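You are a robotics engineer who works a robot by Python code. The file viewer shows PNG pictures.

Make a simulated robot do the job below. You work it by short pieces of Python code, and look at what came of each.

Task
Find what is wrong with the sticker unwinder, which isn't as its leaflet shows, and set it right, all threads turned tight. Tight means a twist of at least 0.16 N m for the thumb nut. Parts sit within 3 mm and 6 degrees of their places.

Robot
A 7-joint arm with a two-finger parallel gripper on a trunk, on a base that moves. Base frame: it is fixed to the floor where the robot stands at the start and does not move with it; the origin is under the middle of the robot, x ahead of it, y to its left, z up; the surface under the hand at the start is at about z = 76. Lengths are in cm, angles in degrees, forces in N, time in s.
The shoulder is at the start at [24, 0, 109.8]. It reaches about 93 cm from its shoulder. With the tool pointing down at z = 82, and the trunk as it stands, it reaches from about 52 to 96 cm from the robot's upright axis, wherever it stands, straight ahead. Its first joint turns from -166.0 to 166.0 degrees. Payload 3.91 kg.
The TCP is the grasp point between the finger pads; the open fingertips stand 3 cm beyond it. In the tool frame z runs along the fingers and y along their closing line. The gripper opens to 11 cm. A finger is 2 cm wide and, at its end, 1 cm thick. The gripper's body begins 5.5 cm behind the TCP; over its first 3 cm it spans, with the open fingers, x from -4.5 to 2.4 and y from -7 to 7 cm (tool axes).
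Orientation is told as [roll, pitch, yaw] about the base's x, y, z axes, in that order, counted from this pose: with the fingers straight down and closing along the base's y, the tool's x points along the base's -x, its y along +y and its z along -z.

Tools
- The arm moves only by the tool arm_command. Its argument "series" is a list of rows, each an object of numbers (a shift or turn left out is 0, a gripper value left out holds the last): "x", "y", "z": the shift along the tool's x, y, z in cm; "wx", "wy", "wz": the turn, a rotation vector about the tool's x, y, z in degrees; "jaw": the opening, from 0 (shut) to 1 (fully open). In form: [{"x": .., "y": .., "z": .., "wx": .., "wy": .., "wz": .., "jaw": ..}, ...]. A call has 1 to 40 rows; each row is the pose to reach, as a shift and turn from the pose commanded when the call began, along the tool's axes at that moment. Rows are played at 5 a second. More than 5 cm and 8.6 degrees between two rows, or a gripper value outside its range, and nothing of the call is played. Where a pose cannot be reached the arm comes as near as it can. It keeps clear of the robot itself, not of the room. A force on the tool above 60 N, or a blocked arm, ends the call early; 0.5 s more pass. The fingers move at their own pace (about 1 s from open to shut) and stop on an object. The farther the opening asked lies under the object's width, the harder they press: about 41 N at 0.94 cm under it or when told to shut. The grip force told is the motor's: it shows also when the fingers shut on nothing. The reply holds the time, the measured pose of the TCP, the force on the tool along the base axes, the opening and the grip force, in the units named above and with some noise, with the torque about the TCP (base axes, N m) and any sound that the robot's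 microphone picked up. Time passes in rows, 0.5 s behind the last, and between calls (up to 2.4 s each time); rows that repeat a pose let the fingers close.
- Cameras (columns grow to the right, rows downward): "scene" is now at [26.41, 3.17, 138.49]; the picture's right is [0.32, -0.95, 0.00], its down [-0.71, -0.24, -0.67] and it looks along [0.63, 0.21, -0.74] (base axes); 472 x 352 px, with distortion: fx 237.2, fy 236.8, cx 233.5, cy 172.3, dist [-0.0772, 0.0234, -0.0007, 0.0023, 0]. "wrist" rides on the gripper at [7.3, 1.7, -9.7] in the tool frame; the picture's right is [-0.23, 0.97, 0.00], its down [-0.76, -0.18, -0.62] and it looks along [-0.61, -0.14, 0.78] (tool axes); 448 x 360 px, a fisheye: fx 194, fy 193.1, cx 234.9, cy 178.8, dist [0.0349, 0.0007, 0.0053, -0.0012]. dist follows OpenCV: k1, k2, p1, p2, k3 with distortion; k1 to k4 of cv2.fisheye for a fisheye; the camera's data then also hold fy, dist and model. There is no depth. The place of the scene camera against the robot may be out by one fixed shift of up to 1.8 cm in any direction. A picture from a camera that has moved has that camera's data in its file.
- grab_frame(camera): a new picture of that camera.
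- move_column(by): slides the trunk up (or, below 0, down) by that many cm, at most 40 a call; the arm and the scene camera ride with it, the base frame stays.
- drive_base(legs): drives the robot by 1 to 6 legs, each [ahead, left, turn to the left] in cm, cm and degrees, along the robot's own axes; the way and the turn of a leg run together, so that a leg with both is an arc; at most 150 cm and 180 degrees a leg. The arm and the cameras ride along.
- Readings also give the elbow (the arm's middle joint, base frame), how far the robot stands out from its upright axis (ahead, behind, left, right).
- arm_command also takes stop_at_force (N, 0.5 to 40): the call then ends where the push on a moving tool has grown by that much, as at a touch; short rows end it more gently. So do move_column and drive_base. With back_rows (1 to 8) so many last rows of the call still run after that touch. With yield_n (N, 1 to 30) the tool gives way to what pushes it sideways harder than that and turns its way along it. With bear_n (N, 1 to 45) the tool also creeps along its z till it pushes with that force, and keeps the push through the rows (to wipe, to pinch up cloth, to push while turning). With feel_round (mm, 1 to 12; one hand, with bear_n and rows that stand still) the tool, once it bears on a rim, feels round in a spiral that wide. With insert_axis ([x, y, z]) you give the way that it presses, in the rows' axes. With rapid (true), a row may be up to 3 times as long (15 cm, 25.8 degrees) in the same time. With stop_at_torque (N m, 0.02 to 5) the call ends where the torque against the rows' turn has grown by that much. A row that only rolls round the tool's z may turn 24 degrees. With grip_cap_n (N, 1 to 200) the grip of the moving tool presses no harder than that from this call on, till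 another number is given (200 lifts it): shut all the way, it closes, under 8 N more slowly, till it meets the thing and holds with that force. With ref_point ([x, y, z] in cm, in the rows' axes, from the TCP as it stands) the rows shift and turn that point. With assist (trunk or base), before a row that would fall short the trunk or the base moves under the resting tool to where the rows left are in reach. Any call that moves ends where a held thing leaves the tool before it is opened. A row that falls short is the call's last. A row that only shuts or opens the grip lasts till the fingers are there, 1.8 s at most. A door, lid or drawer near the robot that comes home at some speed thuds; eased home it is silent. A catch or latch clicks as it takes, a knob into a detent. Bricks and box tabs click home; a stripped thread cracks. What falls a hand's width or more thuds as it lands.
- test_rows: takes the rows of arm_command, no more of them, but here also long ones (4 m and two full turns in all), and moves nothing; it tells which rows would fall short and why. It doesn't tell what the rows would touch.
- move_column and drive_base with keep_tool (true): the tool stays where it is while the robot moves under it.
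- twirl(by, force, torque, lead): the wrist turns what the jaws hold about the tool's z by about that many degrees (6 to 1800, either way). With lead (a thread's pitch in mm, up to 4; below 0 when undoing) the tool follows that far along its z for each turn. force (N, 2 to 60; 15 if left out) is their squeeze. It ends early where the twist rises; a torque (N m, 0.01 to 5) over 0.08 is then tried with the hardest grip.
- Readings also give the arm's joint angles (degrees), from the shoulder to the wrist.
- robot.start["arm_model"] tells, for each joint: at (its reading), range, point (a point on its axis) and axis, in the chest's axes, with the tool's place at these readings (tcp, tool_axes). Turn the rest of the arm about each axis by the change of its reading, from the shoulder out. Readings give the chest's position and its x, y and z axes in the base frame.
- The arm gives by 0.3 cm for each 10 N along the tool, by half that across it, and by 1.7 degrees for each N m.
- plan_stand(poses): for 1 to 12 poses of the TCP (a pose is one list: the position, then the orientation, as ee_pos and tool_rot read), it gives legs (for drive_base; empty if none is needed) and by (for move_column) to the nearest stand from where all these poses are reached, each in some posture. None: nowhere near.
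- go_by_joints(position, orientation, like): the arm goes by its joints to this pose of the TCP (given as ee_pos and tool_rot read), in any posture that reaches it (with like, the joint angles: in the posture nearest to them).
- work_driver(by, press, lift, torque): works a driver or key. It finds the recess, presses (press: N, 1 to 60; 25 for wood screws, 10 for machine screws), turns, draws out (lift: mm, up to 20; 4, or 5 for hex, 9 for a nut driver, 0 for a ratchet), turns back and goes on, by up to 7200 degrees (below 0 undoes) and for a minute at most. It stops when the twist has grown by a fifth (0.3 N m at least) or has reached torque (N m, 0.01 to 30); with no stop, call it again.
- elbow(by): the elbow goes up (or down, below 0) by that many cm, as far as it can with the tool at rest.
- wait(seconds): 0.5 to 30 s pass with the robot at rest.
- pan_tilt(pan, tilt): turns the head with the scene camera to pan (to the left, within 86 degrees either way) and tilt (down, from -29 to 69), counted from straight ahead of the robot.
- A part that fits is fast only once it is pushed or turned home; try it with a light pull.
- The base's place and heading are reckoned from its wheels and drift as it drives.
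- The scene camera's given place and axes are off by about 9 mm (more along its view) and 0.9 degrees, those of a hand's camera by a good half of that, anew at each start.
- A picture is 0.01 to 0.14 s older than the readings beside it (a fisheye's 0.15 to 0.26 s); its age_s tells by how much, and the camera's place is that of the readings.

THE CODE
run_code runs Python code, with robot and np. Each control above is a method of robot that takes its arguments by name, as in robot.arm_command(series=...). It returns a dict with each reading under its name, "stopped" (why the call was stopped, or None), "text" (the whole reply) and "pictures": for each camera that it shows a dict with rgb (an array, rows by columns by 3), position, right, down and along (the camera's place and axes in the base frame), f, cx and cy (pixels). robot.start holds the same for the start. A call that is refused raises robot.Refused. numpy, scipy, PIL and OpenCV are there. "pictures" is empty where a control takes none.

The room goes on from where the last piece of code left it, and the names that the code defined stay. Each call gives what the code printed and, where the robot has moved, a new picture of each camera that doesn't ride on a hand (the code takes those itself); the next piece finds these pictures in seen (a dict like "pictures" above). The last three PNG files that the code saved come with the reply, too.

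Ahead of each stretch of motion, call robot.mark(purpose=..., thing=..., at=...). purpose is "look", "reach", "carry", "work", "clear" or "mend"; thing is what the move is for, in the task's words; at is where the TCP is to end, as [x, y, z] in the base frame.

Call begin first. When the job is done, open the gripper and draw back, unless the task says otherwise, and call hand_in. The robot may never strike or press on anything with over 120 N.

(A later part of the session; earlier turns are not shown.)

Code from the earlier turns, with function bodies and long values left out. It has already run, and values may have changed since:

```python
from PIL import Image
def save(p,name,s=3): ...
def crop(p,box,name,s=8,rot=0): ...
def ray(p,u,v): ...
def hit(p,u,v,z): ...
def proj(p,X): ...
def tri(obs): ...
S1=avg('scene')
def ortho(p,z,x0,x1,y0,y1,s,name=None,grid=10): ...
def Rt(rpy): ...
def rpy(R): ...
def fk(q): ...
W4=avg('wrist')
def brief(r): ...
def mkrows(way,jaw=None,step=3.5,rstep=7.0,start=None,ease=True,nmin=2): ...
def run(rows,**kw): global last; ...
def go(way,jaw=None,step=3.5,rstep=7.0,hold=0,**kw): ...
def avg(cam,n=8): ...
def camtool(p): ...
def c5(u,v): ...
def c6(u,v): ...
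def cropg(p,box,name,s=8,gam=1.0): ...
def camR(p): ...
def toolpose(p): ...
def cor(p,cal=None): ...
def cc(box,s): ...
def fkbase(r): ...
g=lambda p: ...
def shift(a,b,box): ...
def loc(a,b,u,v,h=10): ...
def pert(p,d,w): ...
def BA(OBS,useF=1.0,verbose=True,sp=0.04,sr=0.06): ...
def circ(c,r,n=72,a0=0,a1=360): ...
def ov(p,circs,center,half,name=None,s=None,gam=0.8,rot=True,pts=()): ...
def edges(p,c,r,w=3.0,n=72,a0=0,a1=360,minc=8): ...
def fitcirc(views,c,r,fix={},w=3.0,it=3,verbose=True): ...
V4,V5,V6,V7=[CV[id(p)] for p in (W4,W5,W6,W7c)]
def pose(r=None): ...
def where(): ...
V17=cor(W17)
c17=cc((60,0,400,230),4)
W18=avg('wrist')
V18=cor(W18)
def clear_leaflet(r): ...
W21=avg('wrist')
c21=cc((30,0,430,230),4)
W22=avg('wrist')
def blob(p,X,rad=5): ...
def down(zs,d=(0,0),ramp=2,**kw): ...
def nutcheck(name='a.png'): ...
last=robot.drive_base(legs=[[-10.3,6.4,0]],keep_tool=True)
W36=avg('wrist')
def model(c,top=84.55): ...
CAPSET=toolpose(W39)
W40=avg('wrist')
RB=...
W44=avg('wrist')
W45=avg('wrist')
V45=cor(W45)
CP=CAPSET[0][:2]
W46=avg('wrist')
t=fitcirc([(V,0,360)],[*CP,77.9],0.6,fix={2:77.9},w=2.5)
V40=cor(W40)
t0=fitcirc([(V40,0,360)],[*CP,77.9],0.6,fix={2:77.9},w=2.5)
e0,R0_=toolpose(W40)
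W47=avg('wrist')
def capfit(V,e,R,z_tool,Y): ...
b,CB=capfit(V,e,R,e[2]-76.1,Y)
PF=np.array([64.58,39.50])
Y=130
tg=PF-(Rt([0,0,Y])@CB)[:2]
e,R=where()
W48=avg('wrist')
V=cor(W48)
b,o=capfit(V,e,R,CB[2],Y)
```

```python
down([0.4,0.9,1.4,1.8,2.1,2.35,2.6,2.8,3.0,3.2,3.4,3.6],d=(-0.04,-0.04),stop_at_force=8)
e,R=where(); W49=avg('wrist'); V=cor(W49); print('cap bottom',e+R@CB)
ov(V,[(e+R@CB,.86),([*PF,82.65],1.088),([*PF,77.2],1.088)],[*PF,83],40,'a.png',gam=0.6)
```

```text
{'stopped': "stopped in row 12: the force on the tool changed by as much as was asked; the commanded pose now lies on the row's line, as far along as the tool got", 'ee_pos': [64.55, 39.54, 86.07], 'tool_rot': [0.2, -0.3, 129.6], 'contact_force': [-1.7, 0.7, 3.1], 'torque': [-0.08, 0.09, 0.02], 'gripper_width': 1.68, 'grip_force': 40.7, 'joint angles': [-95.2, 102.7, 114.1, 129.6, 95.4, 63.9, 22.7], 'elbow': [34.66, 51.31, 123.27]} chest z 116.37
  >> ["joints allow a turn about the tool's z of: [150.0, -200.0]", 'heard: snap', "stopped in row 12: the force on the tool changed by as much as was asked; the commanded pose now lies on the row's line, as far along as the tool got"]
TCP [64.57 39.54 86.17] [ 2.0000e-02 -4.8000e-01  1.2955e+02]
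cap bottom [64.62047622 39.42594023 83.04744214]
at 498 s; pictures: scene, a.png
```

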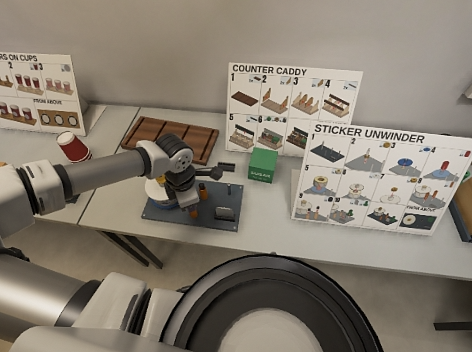

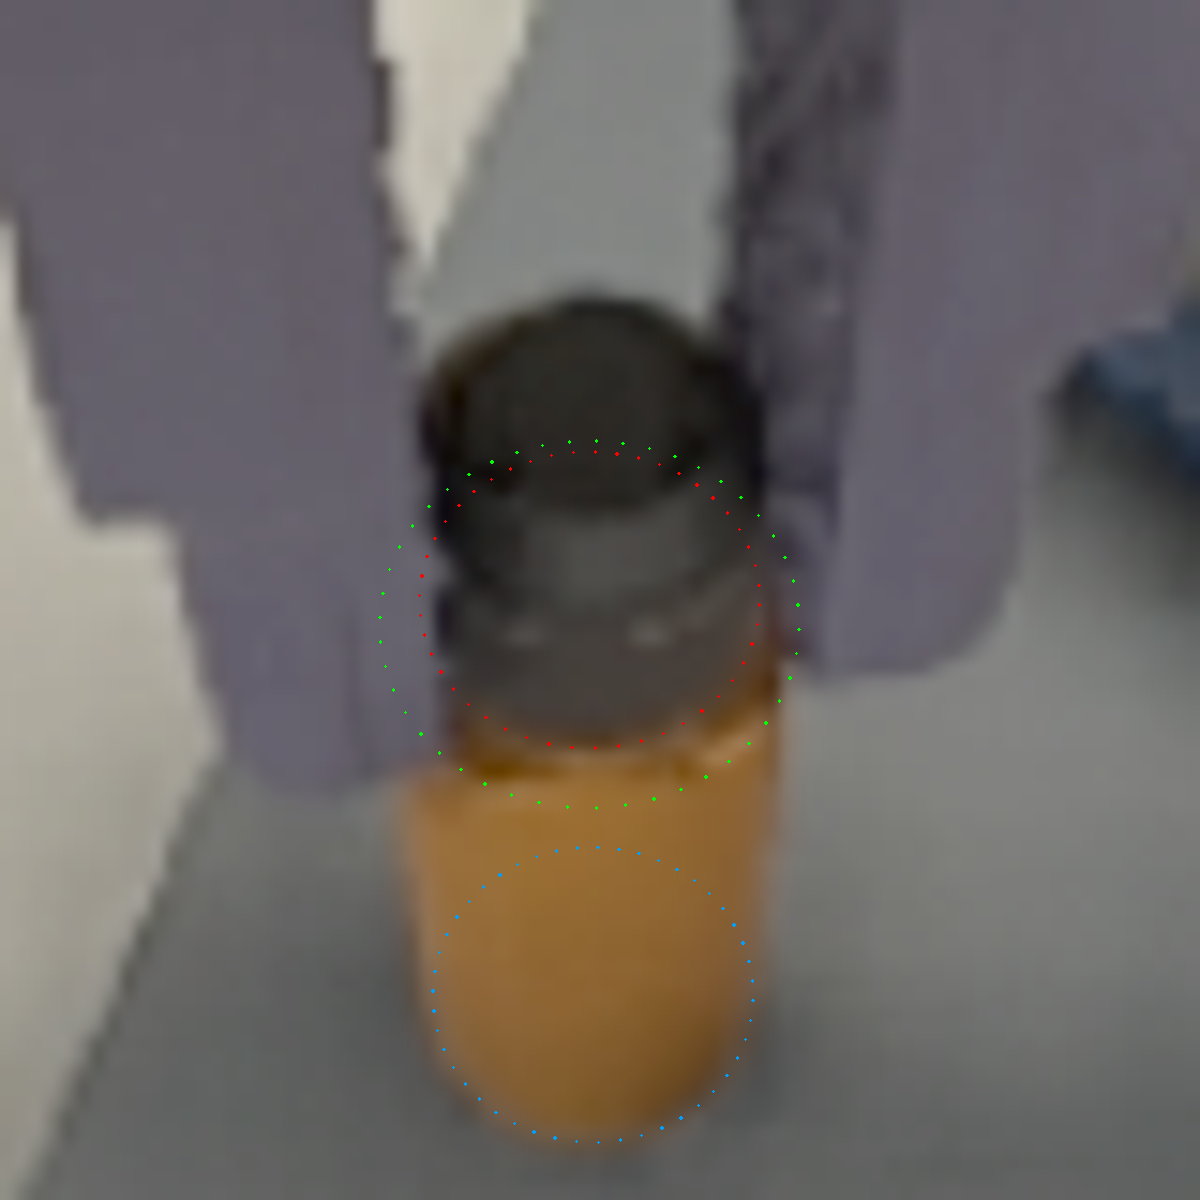

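```python
run([dict(z=0.15),dict(z=0.3),dict(z=0.3),dict(z=0.3)],stop_at_force=20)
e,R=where()
robot.mark(purpose='clear',thing='black cap of the front pin',at=[64.6,39.5,92])
run([dict(z=-0.3),dict(z=-0.3,jaw=0.31)])
e,R=where(); W50=avg('wrist'); V=cor(W50)
c0=PF
t=fitcirc([(V,0,360)],[*c0,84.55],0.6,fix={2:84.55},w=2)
m=fitcirc([(V,Y+80,Y+280)],[*c0,84.2],0.88,fix={2:84.2},w=2)
rb=fitcirc([(V,230,390)],[*c0,77.2],1.088,fix={2:77.2,3:1.088},w=2.5)
i1=ov(cor(W36),[],[*PF,83],40,s=8,gam=0.6); i2=ov(V,[],[*PF,83],40,s=8,gam=0.6)
M=Image.new('RGB',(1280,640)); M.paste(i1,(0,0)); M.paste(i2,(640,0)); M.save('a.png')
```

```text
{'stopped': None, 'ee_pos': [64.54, 39.54, 86.07], 'tool_rot': [-0.2, -0.5, 130.0], 'contact_force': [-3.9, 2.2, 10.4], 'torque': [-0.03, 0.19, -0.03], 'gripper_width': 1.68, 'grip_force': 41.4, 'joint angles': [-95.2, 102.7, 114.2, 129.7, 95.9, 63.8, 22.0], 'elbow': [34.66, 51.31, 123.27]} chest z 116.42
  >> ['mean force: [-4.07, 2.0, 11.32]', "joints allow a turn about the tool's z of: [150.0, -200.0]"]
TCP [64.56 39.53 86.16] [ -0.27  -0.53 129.96]
{'stopped': None, 'ee_pos': [64.6, 39.66, 86.02], 'tool_rot': [0.0, 0.0, 129.9], 'contact_force': [0.1, 0.8, 0.1], 'torque': [0.01, 0.0, -0.02], 'gripper_width': 3.34, 'grip_force': 0.0, 'joint angles': [-95.4, 102.4, 114.2, 129.4, 95.6, 63.5, 22.5], 'elbow': [34.57, 51.22, 122.8]} chest z 116.48
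  >> ["joints allow a turn about the tool's z of: [150.0, -200.0]"]
TCP [64.77 39.58 85.98] [ 1.0000e-01 -3.0000e-02  1.2987e+02]
circle [64.622 39.679 84.55   0.633] n 46 med 0.18
circle [64.65  39.554 84.2    0.889] n 30 med 0.16
circle [64.638 39.494 77.2    1.088] n 32 med 0.09
at 500 s; pictures: scene, a.png
```

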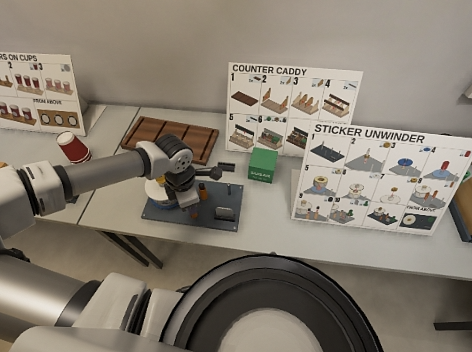

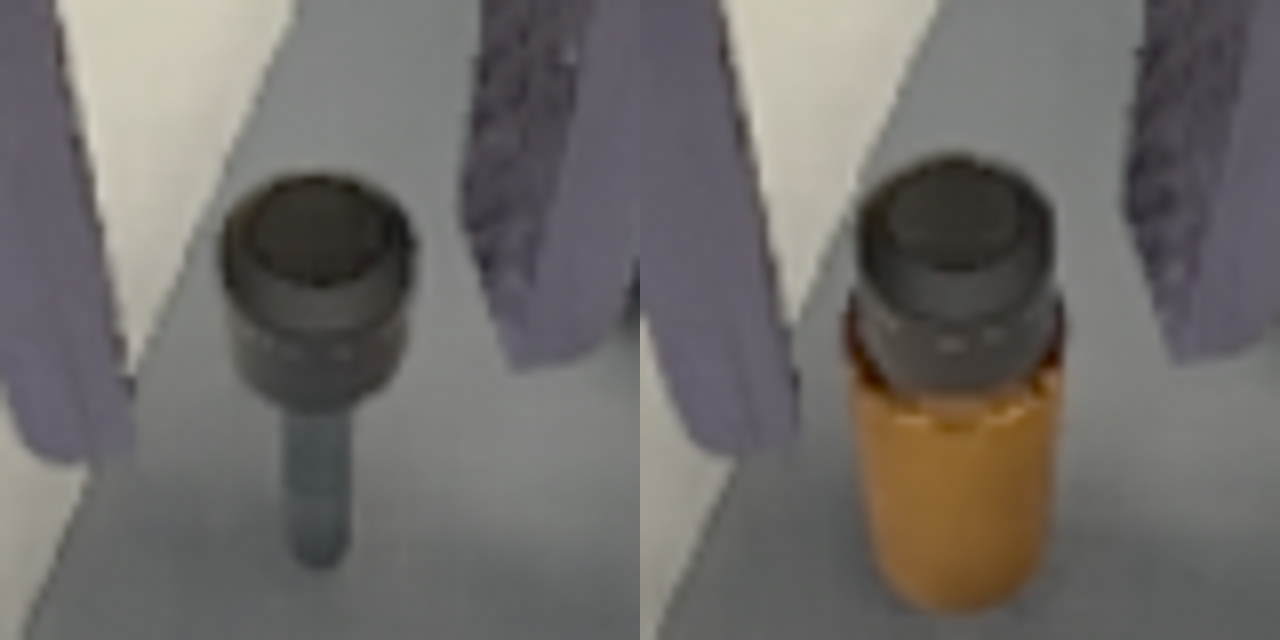

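```python
cropg(W18,(310,20,448,200),'a.png',7,0.8)
cropg(W4,(30,70,160,210),'b.png',9,0.8)
crop(S1,(215,105,335,190),'c.png',11)
```

```text
at 500 s; pictures: a.png, b.png, c.png
```

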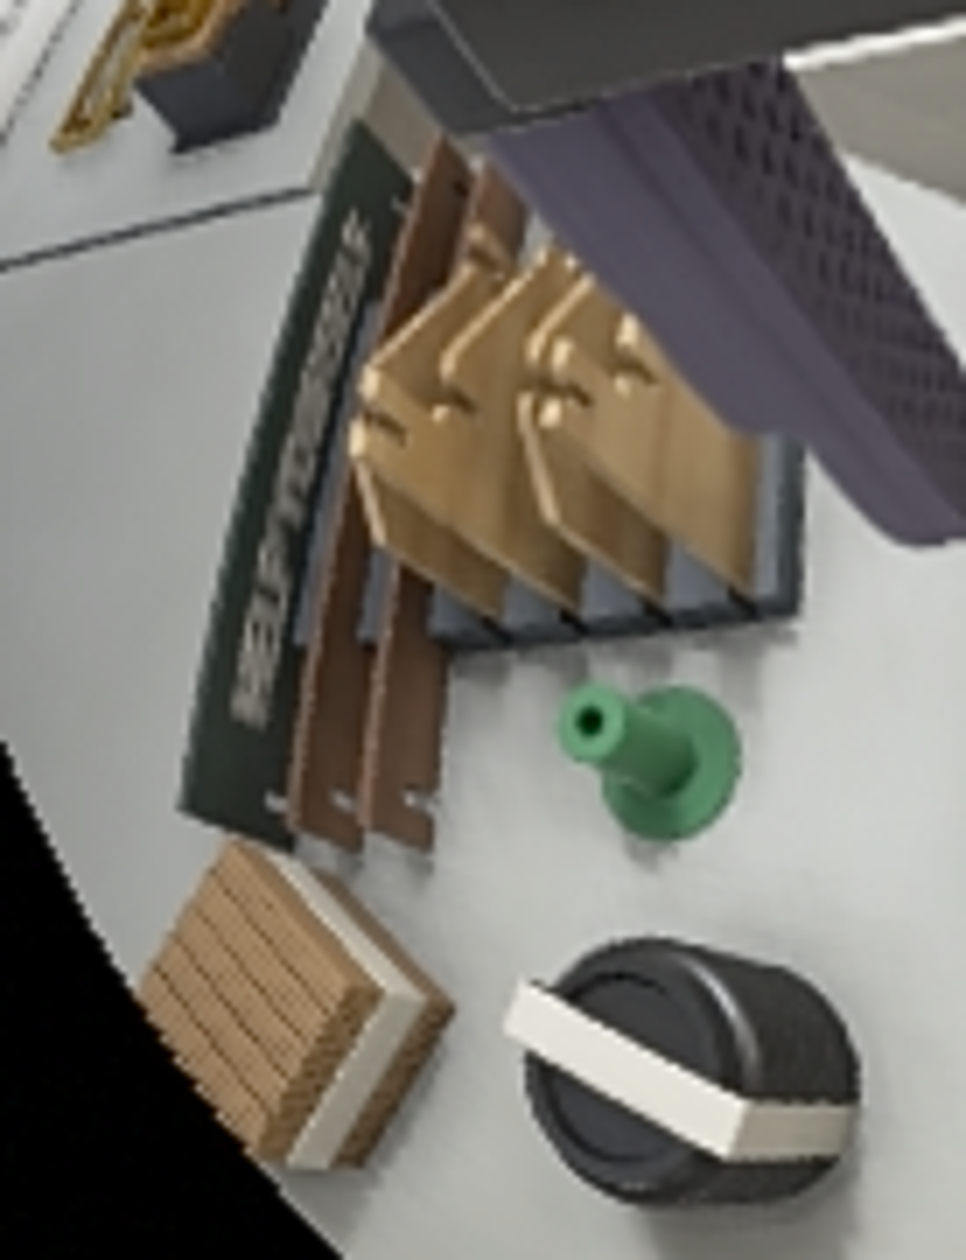

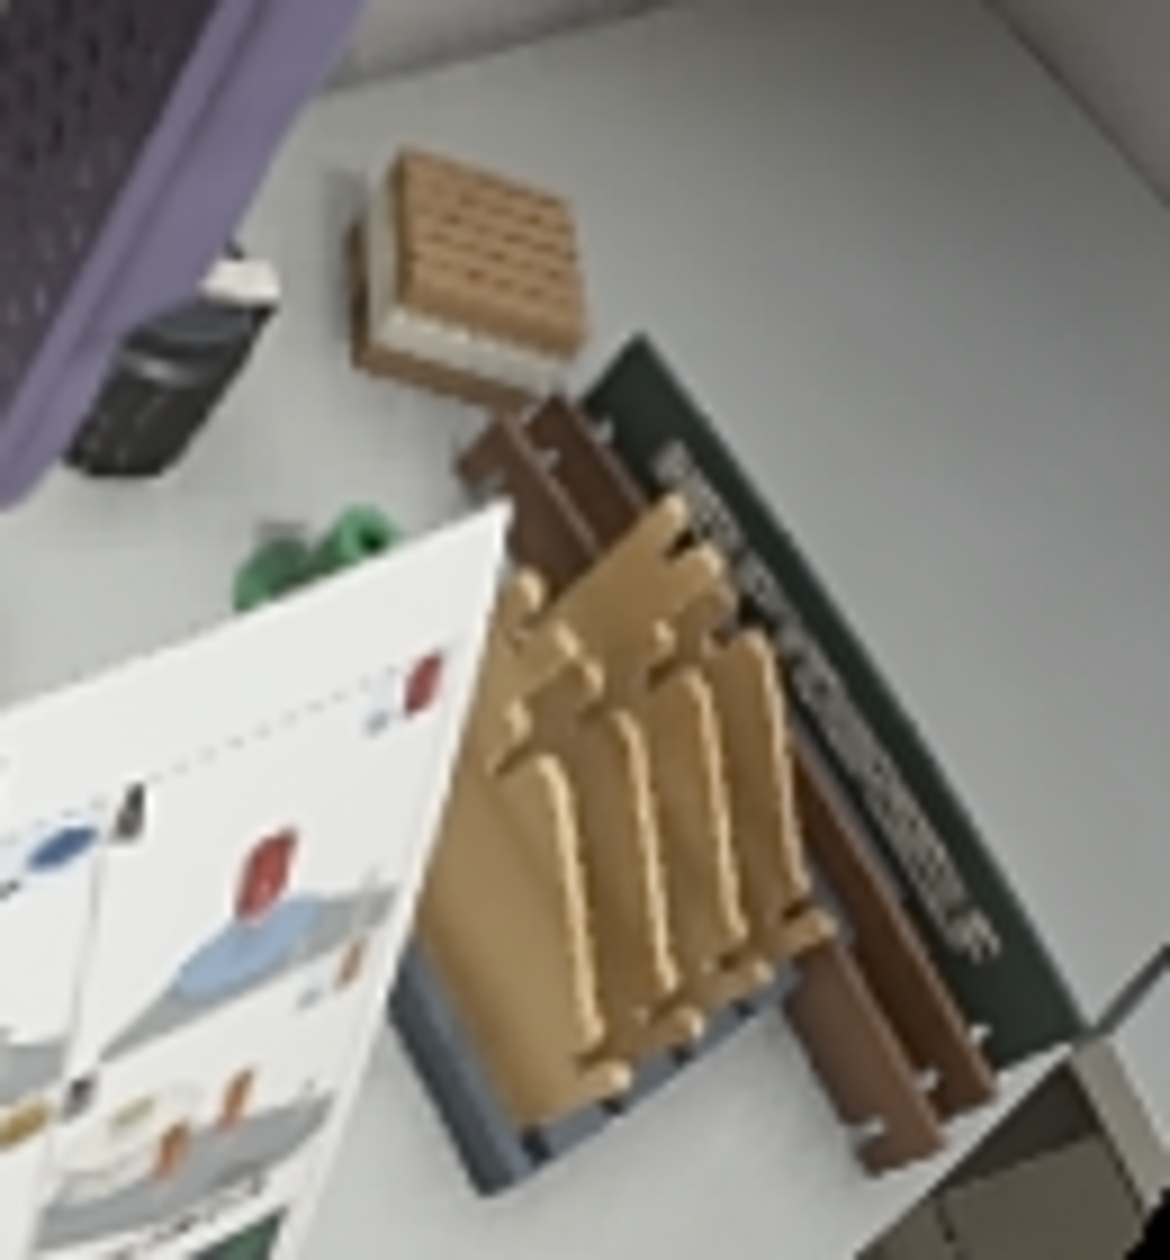

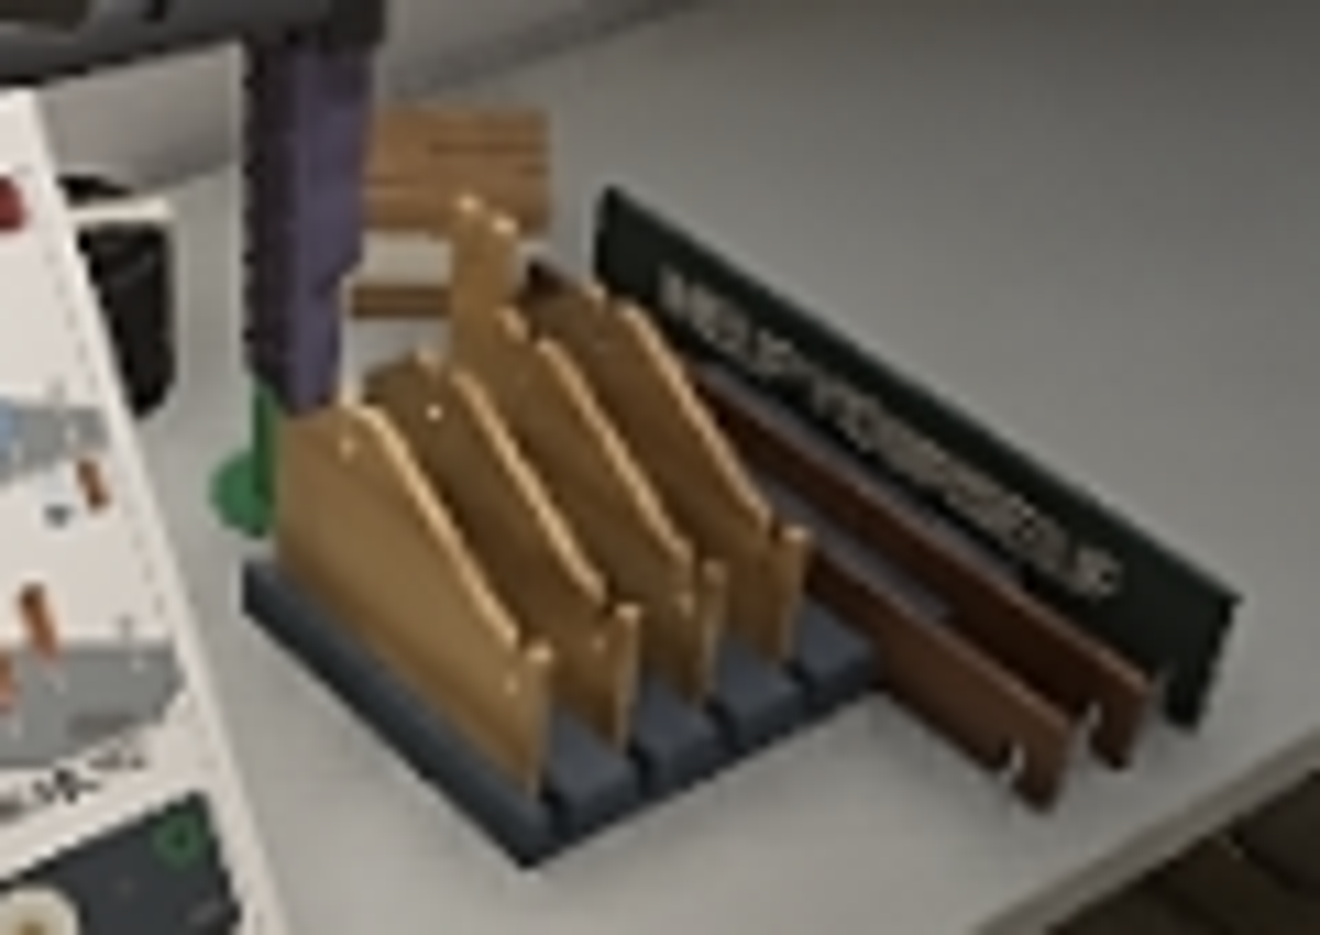

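```python
a18=cc((310,20,448,200),7); a4=cc((30,70,160,210),9)
for n,(p1,p2) in dict(spool=((590,719),(372,541)),post3=((357,442),(673,503)),post1=((549,414),(527,578)),post1b=((561,352),(562,635)),pl1top=((622,384),(516,713)),cube=((352,990),(396,303)),cube2=((232,840),(585,335)),strap=((522,983),(275,300)),sign=((180,808),(640,337))).items():
    X,e_=tri([(V18,*a18(*p1)),(V4,*a4(*p2))]); print(n,X.round(1),e_)
sf=fitcirc([(V18,-20,200)],[102.4,-41.5,76.4],2.8,fix={2:76.4},w=2)
print(hit(V18,*a18(757,600),78),hit(V18,*a18(582,610),78),hit(V18,*a18(500,620),78))
print(hit(V18,*a18(744,1100),85),hit(V18,*a18(640,1070),85))
print('spool pin',tri([(V21,*c21(153,628)) if False else (cor(W21),*c21(153,628)),(cor(W22),*c21(66,608)),(V17,*c17(828,147)),(V6,*c6(1181,828))]))
```

```text
spool [102.4 -41.5  82. ] [array([0.31, 0.12]), array([ 0.23, -0.08])]
post3 [ 97.1 -45.6  91.7] [array([-0.09, -0.04]), array([-0.07,  0.04])]
post1 [ 95.9 -38.3  91.7] [array([0.12, 0.05]), array([ 0.09, -0.04])]
post1b [ 93.9 -38.4  91.8] [array([0.09, 0.04]), array([ 0.07, -0.03])]
pl1top [ 93.1 -38.5  88.4] [array([0.23, 0.1 ]), array([ 0.2 , -0.08])]
cube [113.  -50.   80.8] [array([-1.89, -0.55]), array([-1.12,  0.59])]
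cube2 [108.9 -56.5  82.5] [array([0.08, 0.03]), array([ 0.05, -0.03])]
strap [111.5 -40.6  84.4] [array([-0.05, -0.02]), array([-0.03,  0.01])]
sign [108.2 -59.4  82.7] [array([-0.29, -0.1 ]), array([-0.18,  0.11])]
circle [102.478 -41.409  76.4     2.98 ] n 44 med 0.1
[ 96.412682   -37.93716165  78.        ] [ 97.20527359 -45.67810666  78.        ] [ 97.88716972 -49.5926454   78.        ]
[113.73451541 -32.31478233  85.        ] [113.37024382 -35.70321444  85.        ]
spool pin (array([74.83457189, 31.56738638, 83.09064541]), [array([-0.03,  0.14]), array([-1.24, -0.63]), array([-0.77,  0.49]), array([-0.41,  0.46])])
at 500 s; pictures: none, as the robot has not moved
```

```python
robot.mark(purpose='reach',thing='green spool',at=[102.7,-41.4,83.4])
rows=mkrows([([64.8,39.6,91],[0,0,130]),([69,36,102],[0,0,152]),([76,28,112],[0,0,185])],step=3.8)
for i,r_ in enumerate(rows): r_['jaw']=0.31 if i<4 else 0.42
print(robot.test_rows(series=rows)['text'])
run(rows)
if last['stopped'] is None and last['ee_pos'][2]>111:
    last=robot.drive_base(legs=[[11.6,-27.2,0]]); brief(last); print(last['robot x, y, heading'])
    e,R=where()
```

```text
every row is in reach
{'stopped': None, 'ee_pos': [75.79, 28.04, 111.9], 'tool_rot': [-0.5, 0.1, -175.0], 'contact_force': [-0.9, 0.6, 0.8], 'torque': [-0.01, -0.01, 0.06], 'gripper_width': 4.67, 'grip_force': 0.0, 'joint angles': [-76.7, 111.9, 76.7, 118.6, 64.9, 90.8, -44.4], 'elbow': [46.12, 48.31, 130.52]} chest z 116.49
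  >> ["joints allow a turn about the tool's z of: [220.0, -30.0]"]
{'stopped': None, 'ee_pos': [89.38, 2.35, 111.9], 'tool_rot': [-0.4, 0.2, -174.8], 'contact_force': [-0.1, -0.6, -1.1], 'torque': [0.0, 0.02, -0.02], 'gripper_width': 4.67, 'grip_force': 0.0, 'joint angles': [-76.7, 111.8, 76.7, 118.7, 65.0, 90.8, -44.3], 'elbow': [59.29, 22.63, 130.81]} chest z 116.52
[27.56, -12.24, 5.4]
TCP [ 89.44   2.44 111.99] [-4.0000e-01  7.0000e-02 -1.7476e+02]
at 505 s; pictures: scene
```

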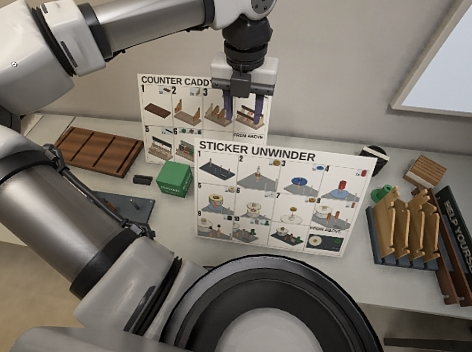

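```python
Y=-171
go([([97,-22,112],[0,0,-173]),([102.5,-39,108],[0,0,Y]),([103,-41.3,100],[0,0,Y])],step=4); clear_leaflet(last)
mid_up=None
last=robot.elbow(by=11); brief(last); clear_leaflet(last)
e,R=where(); W51=avg('wrist'); V51=V=cor(W51); cropg(W51,(30,0,430,230),'b.png',4,0.8)
st=fitcirc([(V,0,360)],[102.4,-41.5,82],1.35,fix={2:82},w=6); sf=fitcirc([(V,-90,110)],[*st[:2],76.4],2.95,fix={2:76.4},w=3)
```

```text
{'stopped': None, 'ee_pos': [102.79, -41.15, 99.79], 'tool_rot': [-0.1, 0.2, -171.3], 'contact_force': [0.3, 0.1, 1.3], 'torque': [0.0, -0.01, -0.01], 'gripper_width': 4.67, 'grip_force': 0.1, 'joint angles': [-1.9, 100.4, 96.8, 78.3, 78.6, 85.7, -78.7], 'elbow': [87.36, -8.64, 122.19]} chest z 116.49
  >> ["joints allow a turn about the tool's z of: [250.0, -90.0]"]
axis distance to leaflet top: upper arm, forearm [np.float64(20.2), np.float64(19.0)]
{'stopped': None, 'ee_pos': [102.82, -41.13, 99.82], 'tool_rot': [-0.1, 0.2, -171.2], 'contact_force': [0.1, 0.5, 0.4], 'torque': [-0.01, 0.02, 0.01], 'gripper_width': 4.67, 'grip_force': 0.1, 'joint angles': [7.1, 121.0, 127.9, 78.4, 48.1, 65.7, -68.5], 'elbow': [83.44, -13.23, 133.33]} chest z 116.55
axis distance to leaflet top: upper arm, forearm [np.float64(30.4), np.float64(22.1)]
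TCP [102.88 -41.26 100.  ] [-7.0000e-02  1.4000e-01 -1.7114e+02]
circle [102.431 -41.302  82.      0.563] n 72 med 0.01
circle [102.375 -41.305  76.4     2.983] n 40 med 0.09
at 511 s; pictures: scene, b.png
```

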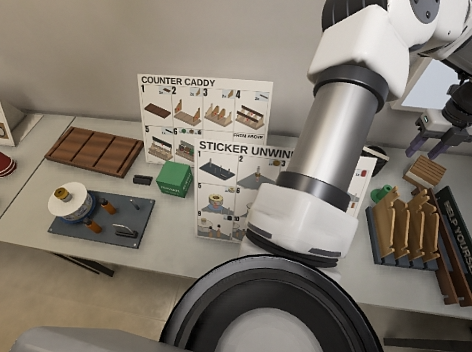

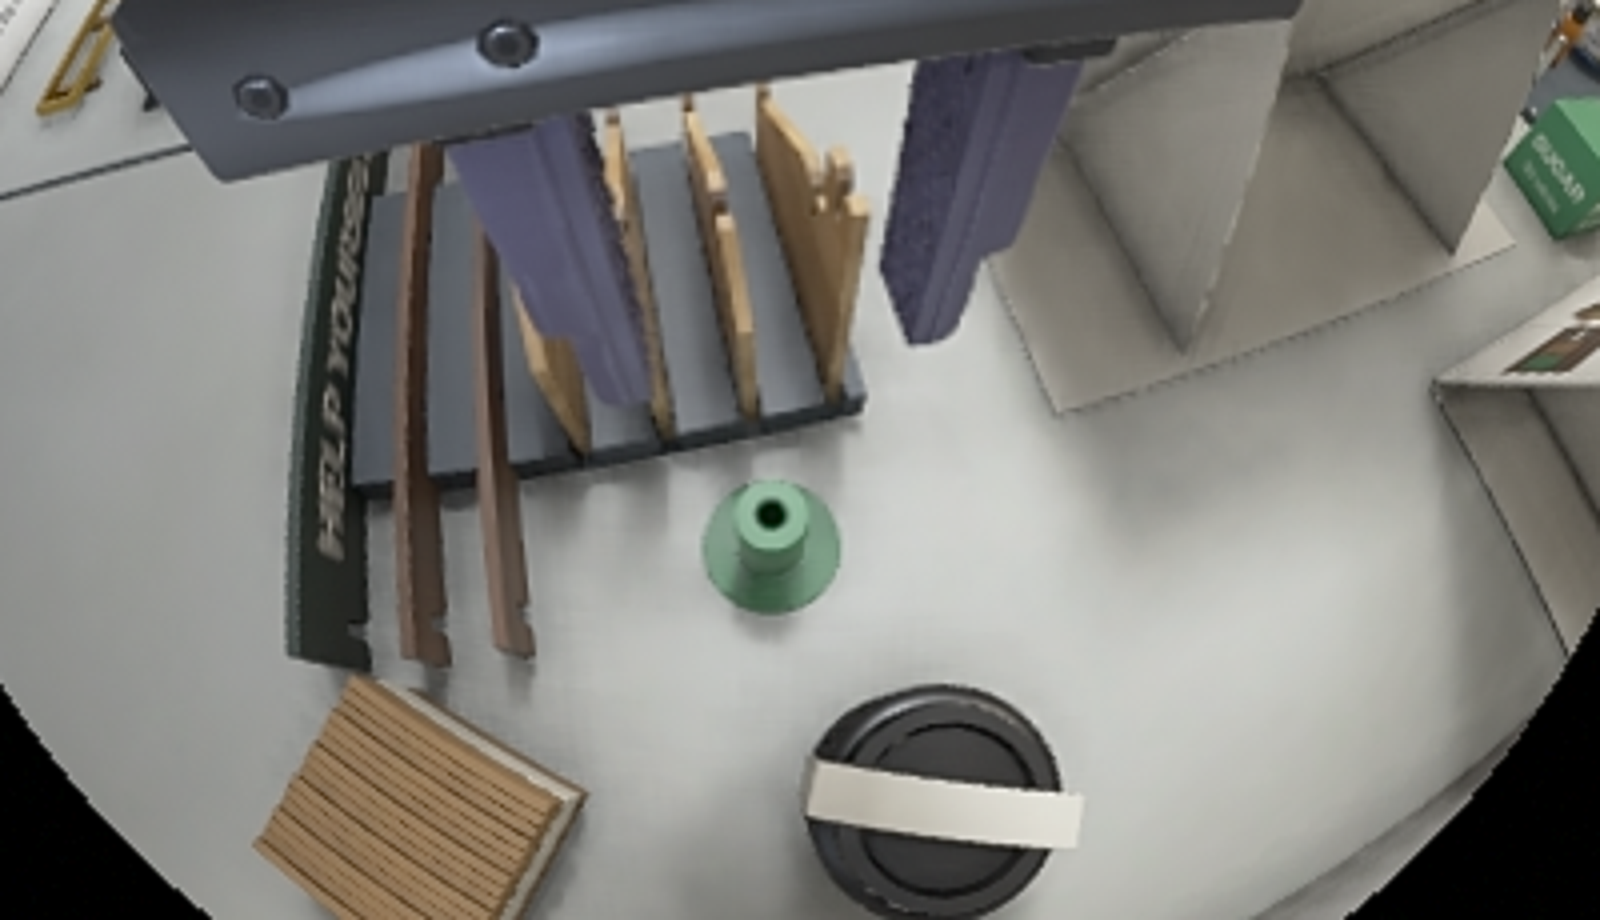

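```python
print('post1 rear',hit(V,*c21(857,208),91.8))
SPO=np.array([102.41,-41.30]); tg=SPO+0.33*np.array([0.988,0.156])
go([([*tg,93],[0,0,Y]),([*tg,87.5],[0,0,Y])],step=2.8,hold=2); clear_leaflet(last)
e,R=where(); W52=avg('wrist'); V=cor(W52)
st=fitcirc([(V,0,360)],[*SPO,82],0.56,fix={2:82},w=4); so=fitcirc([(V,0,360)],st[:3],1.3,fix={2:82},w=2); sf=fitcirc([(V,-90,110)],[*st[:2],76.4],2.98,fix={2:76.4},w=3)
o=R.T@(st[:3]-e); print('spool in tool',o)
ov(V,[(st[:3],st[3]),(so[:3],so[3]),(sf[:3],sf[3])],[*SPO,80],50,'a.png')
```

```text
post1 rear [ 96.12880588 -38.30911521  91.8       ]
{'stopped': None, 'ee_pos': [102.85, -41.18, 87.43], 'tool_rot': [0.0, -0.3, -170.8], 'contact_force': [0.8, -0.9, -0.6], 'torque': [-0.01, 0.0, 0.02], 'gripper_width': 4.67, 'grip_force': 0.0, 'joint angles': [4.7, 103.0, 121.8, 76.8, 67.6, 63.5, -76.1], 'elbow': [87.01, -12.34, 123.15]} chest z 116.55
  >> ['mean force: [-0.08, -0.15, -0.19]', "joints allow a turn about the tool's z of: [250.0, -100.0]"]
axis distance to leaflet top: upper arm, forearm [np.float64(20.5), np.float64(11.3)]
TCP [102.83 -41.33  87.52] [-1.1000e-01 -4.0000e-01 -1.7067e+02]
circle [102.47  -41.408  82.      0.583] n 72 med 0.1
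circle [102.477 -41.432  82.      1.302] n 72 med 0.2
circle [102.308 -41.422  76.4     2.992] n 40 med 0.1
spool in tool [-0.32567636  0.03049374  5.5271575 ]
at 513 s; pictures: scene, a.png
```

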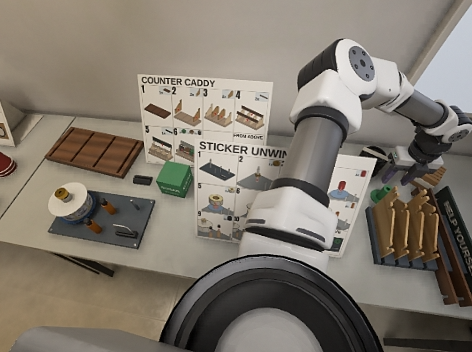

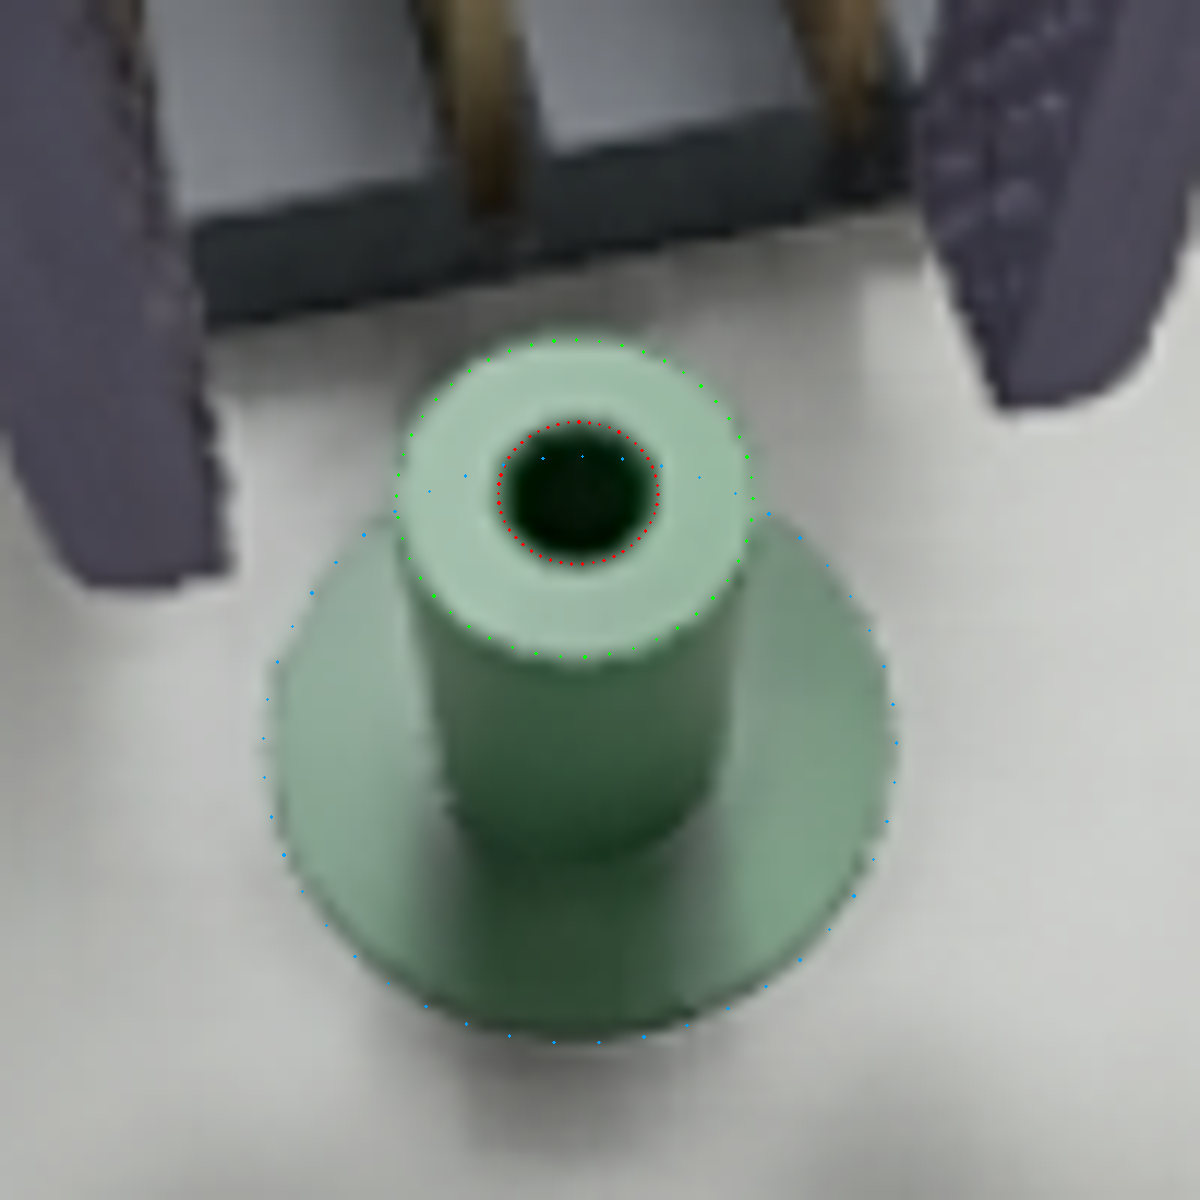

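```python
down([0.4,0.9,1.4,1.9,2.4,2.9,3.4,3.8,4.1],d=(-0.08,-0.03),stop_at_force=4); clear_leaflet(last)
if last['stopped'] is None:
    run([dict(jaw=0.17)])
    e,R=where(); W53=avg('wrist'); V=cor(W53)
    sf=fitcirc([(V,-75,95)],[102.33,-41.41,76.4],2.99,fix={2:76.4,3:2.99},w=3); SF=R.T@(sf[:3]-e); print('flange in tool',SF)
    for zt in (82.0,82.3,82.6): st=fitcirc([(V,0,360)],[*sf[:2],zt],0.57,fix={2:zt},w=4)
    ov(V,[(st[:3],st[3]),(sf[:3],sf[3])],[*SPO,80],60,'a.png')
```

```text
{'stopped': None, 'ee_pos': [102.66, -41.25, 83.39], 'tool_rot': [0.0, 0.0, -170.9], 'contact_force': [-0.3, 0.1, -0.6], 'torque': [0.01, 0.02, -0.02], 'gripper_width': 4.67, 'grip_force': 0.1, 'joint angles': [6.1, 99.2, 124.0, 75.0, 69.8, 60.7, -76.4], 'elbow': [87.45, -13.39, 120.5]} chest z 116.55
  >> ["joints allow a turn about the tool's z of: [250.0, -100.0]"]
axis distance to leaflet top: upper arm, forearm [np.float64(18.1), np.float64(8.2)]
{'stopped': None, 'ee_pos': [102.66, -41.26, 83.38], 'tool_rot': [0.0, 0.0, -170.9], 'contact_force': [-0.3, 0.2, 0.5], 'torque': [0.0, 0.01, -0.01], 'gripper_width': 2.69, 'grip_force': 33.7, 'joint angles': [6.1, 99.2, 124.0, 75.0, 69.9, 60.7, -76.4], 'elbow': [87.45, -13.39, 120.5]} chest z 116.55
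  >> ['mean force: [0.31, 0.17, 0.16]', "joints allow a turn about the tool's z of: [250.0, -100.0]"]
TCP [102.74 -41.28  83.3 ] [-9.0000e-02 -1.1000e-01 -1.7083e+02]
circle [102.469 -41.403  76.4     2.99 ] n 33 med 0.15
flange in tool [-0.27014024  0.08562061  6.89720047]
circle [102.685 -41.388  82.      0.582] n 72 med 0.11
circle [102.878 -41.397  82.3     0.567] n 72 med 0.11
circle [102.406 -41.466  82.6     0.582] n 27 med 0.39
at 516 s; pictures: scene, a.png
```

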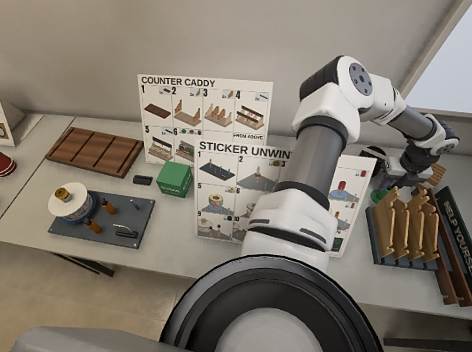

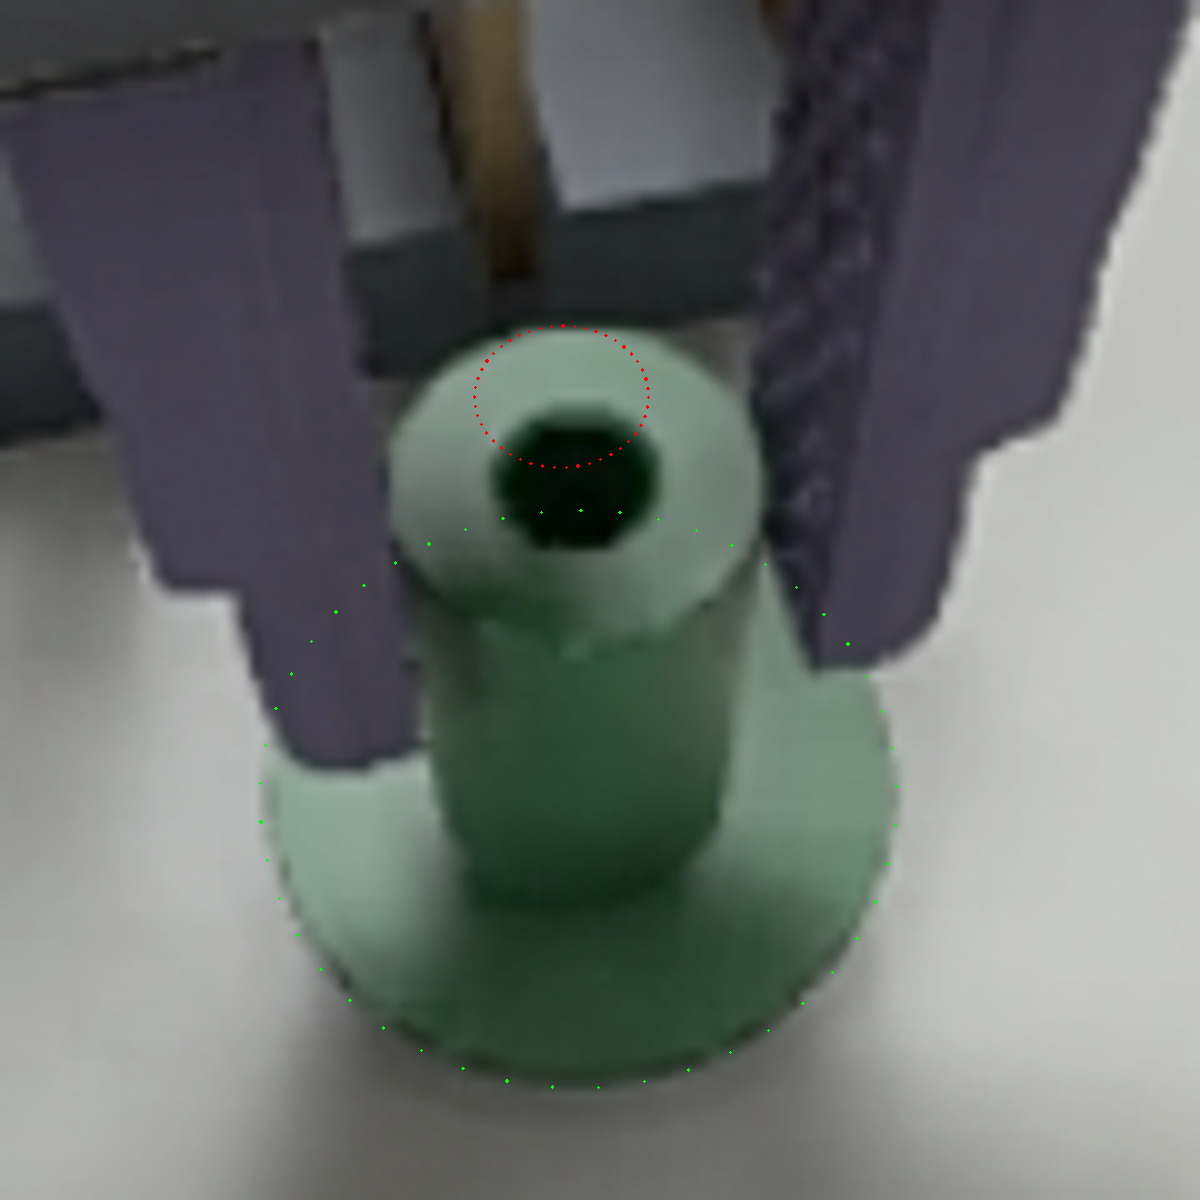

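```python
robot.mark(purpose='carry',thing='green spool',at=[75.1,31.6,84.4])
go([([102.9,-41.3,90],[0,0,Y]),([102.8,-41,101],[0,0,Y]),([100,-35,112.5],[0,0,Y]),([91,-8,115],[0,0,Y]),([79,19,113],[0,0,Y]),([75.3,25.5,101],[0,0,Y]),([75,27,94.5],[0,0,Y])],step=4,hold=3)
e,R=where(); W54=avg('wrist'); V54=V=cor(W54); cropg(W54,(30,0,430,230),'b.png',4,0.8)
c=e+R@SF; sf=fitcirc([(V,-75,95)],c,2.99,fix={2:c[2],3:2.99},w=3); print('flange in tool',R.T@(sf[:3]-e))
PS=np.array([74.85,31.55])
ov(V,[([*PS,83.05],.45),([*PS,77.15],.45)],[*PS,80],30,'a.png',gam=0.6)
```

```text
{'stopped': None, 'ee_pos': [74.89, 26.97, 94.46], 'tool_rot': [0.2, 0.2, -171.0], 'contact_force': [0.1, -0.4, -0.1], 'torque': [0.01, 0.03, -0.02], 'gripper_width': 2.68, 'grip_force': 34.3, 'joint angles': [-110.6, 89.6, 92.1, 117.1, 91.3, 88.2, -10.0], 'elbow': [39.02, 24.11, 116.18]} chest z 116.51
  >> ['mean force: [0.02, 0.27, -0.43]', "joints allow a turn about the tool's z of: [180.0, -160.0]"]
TCP [75.02 26.85 94.48] [ 3.0000e-02 -1.0000e-02 -1.7096e+02]
circle [74.721 26.751 87.584  2.99 ] n 34 med 0.19
flange in tool [-0.30792966  0.05104106  6.89718992]
at 523 s; pictures: scene, b.png, a.png
```

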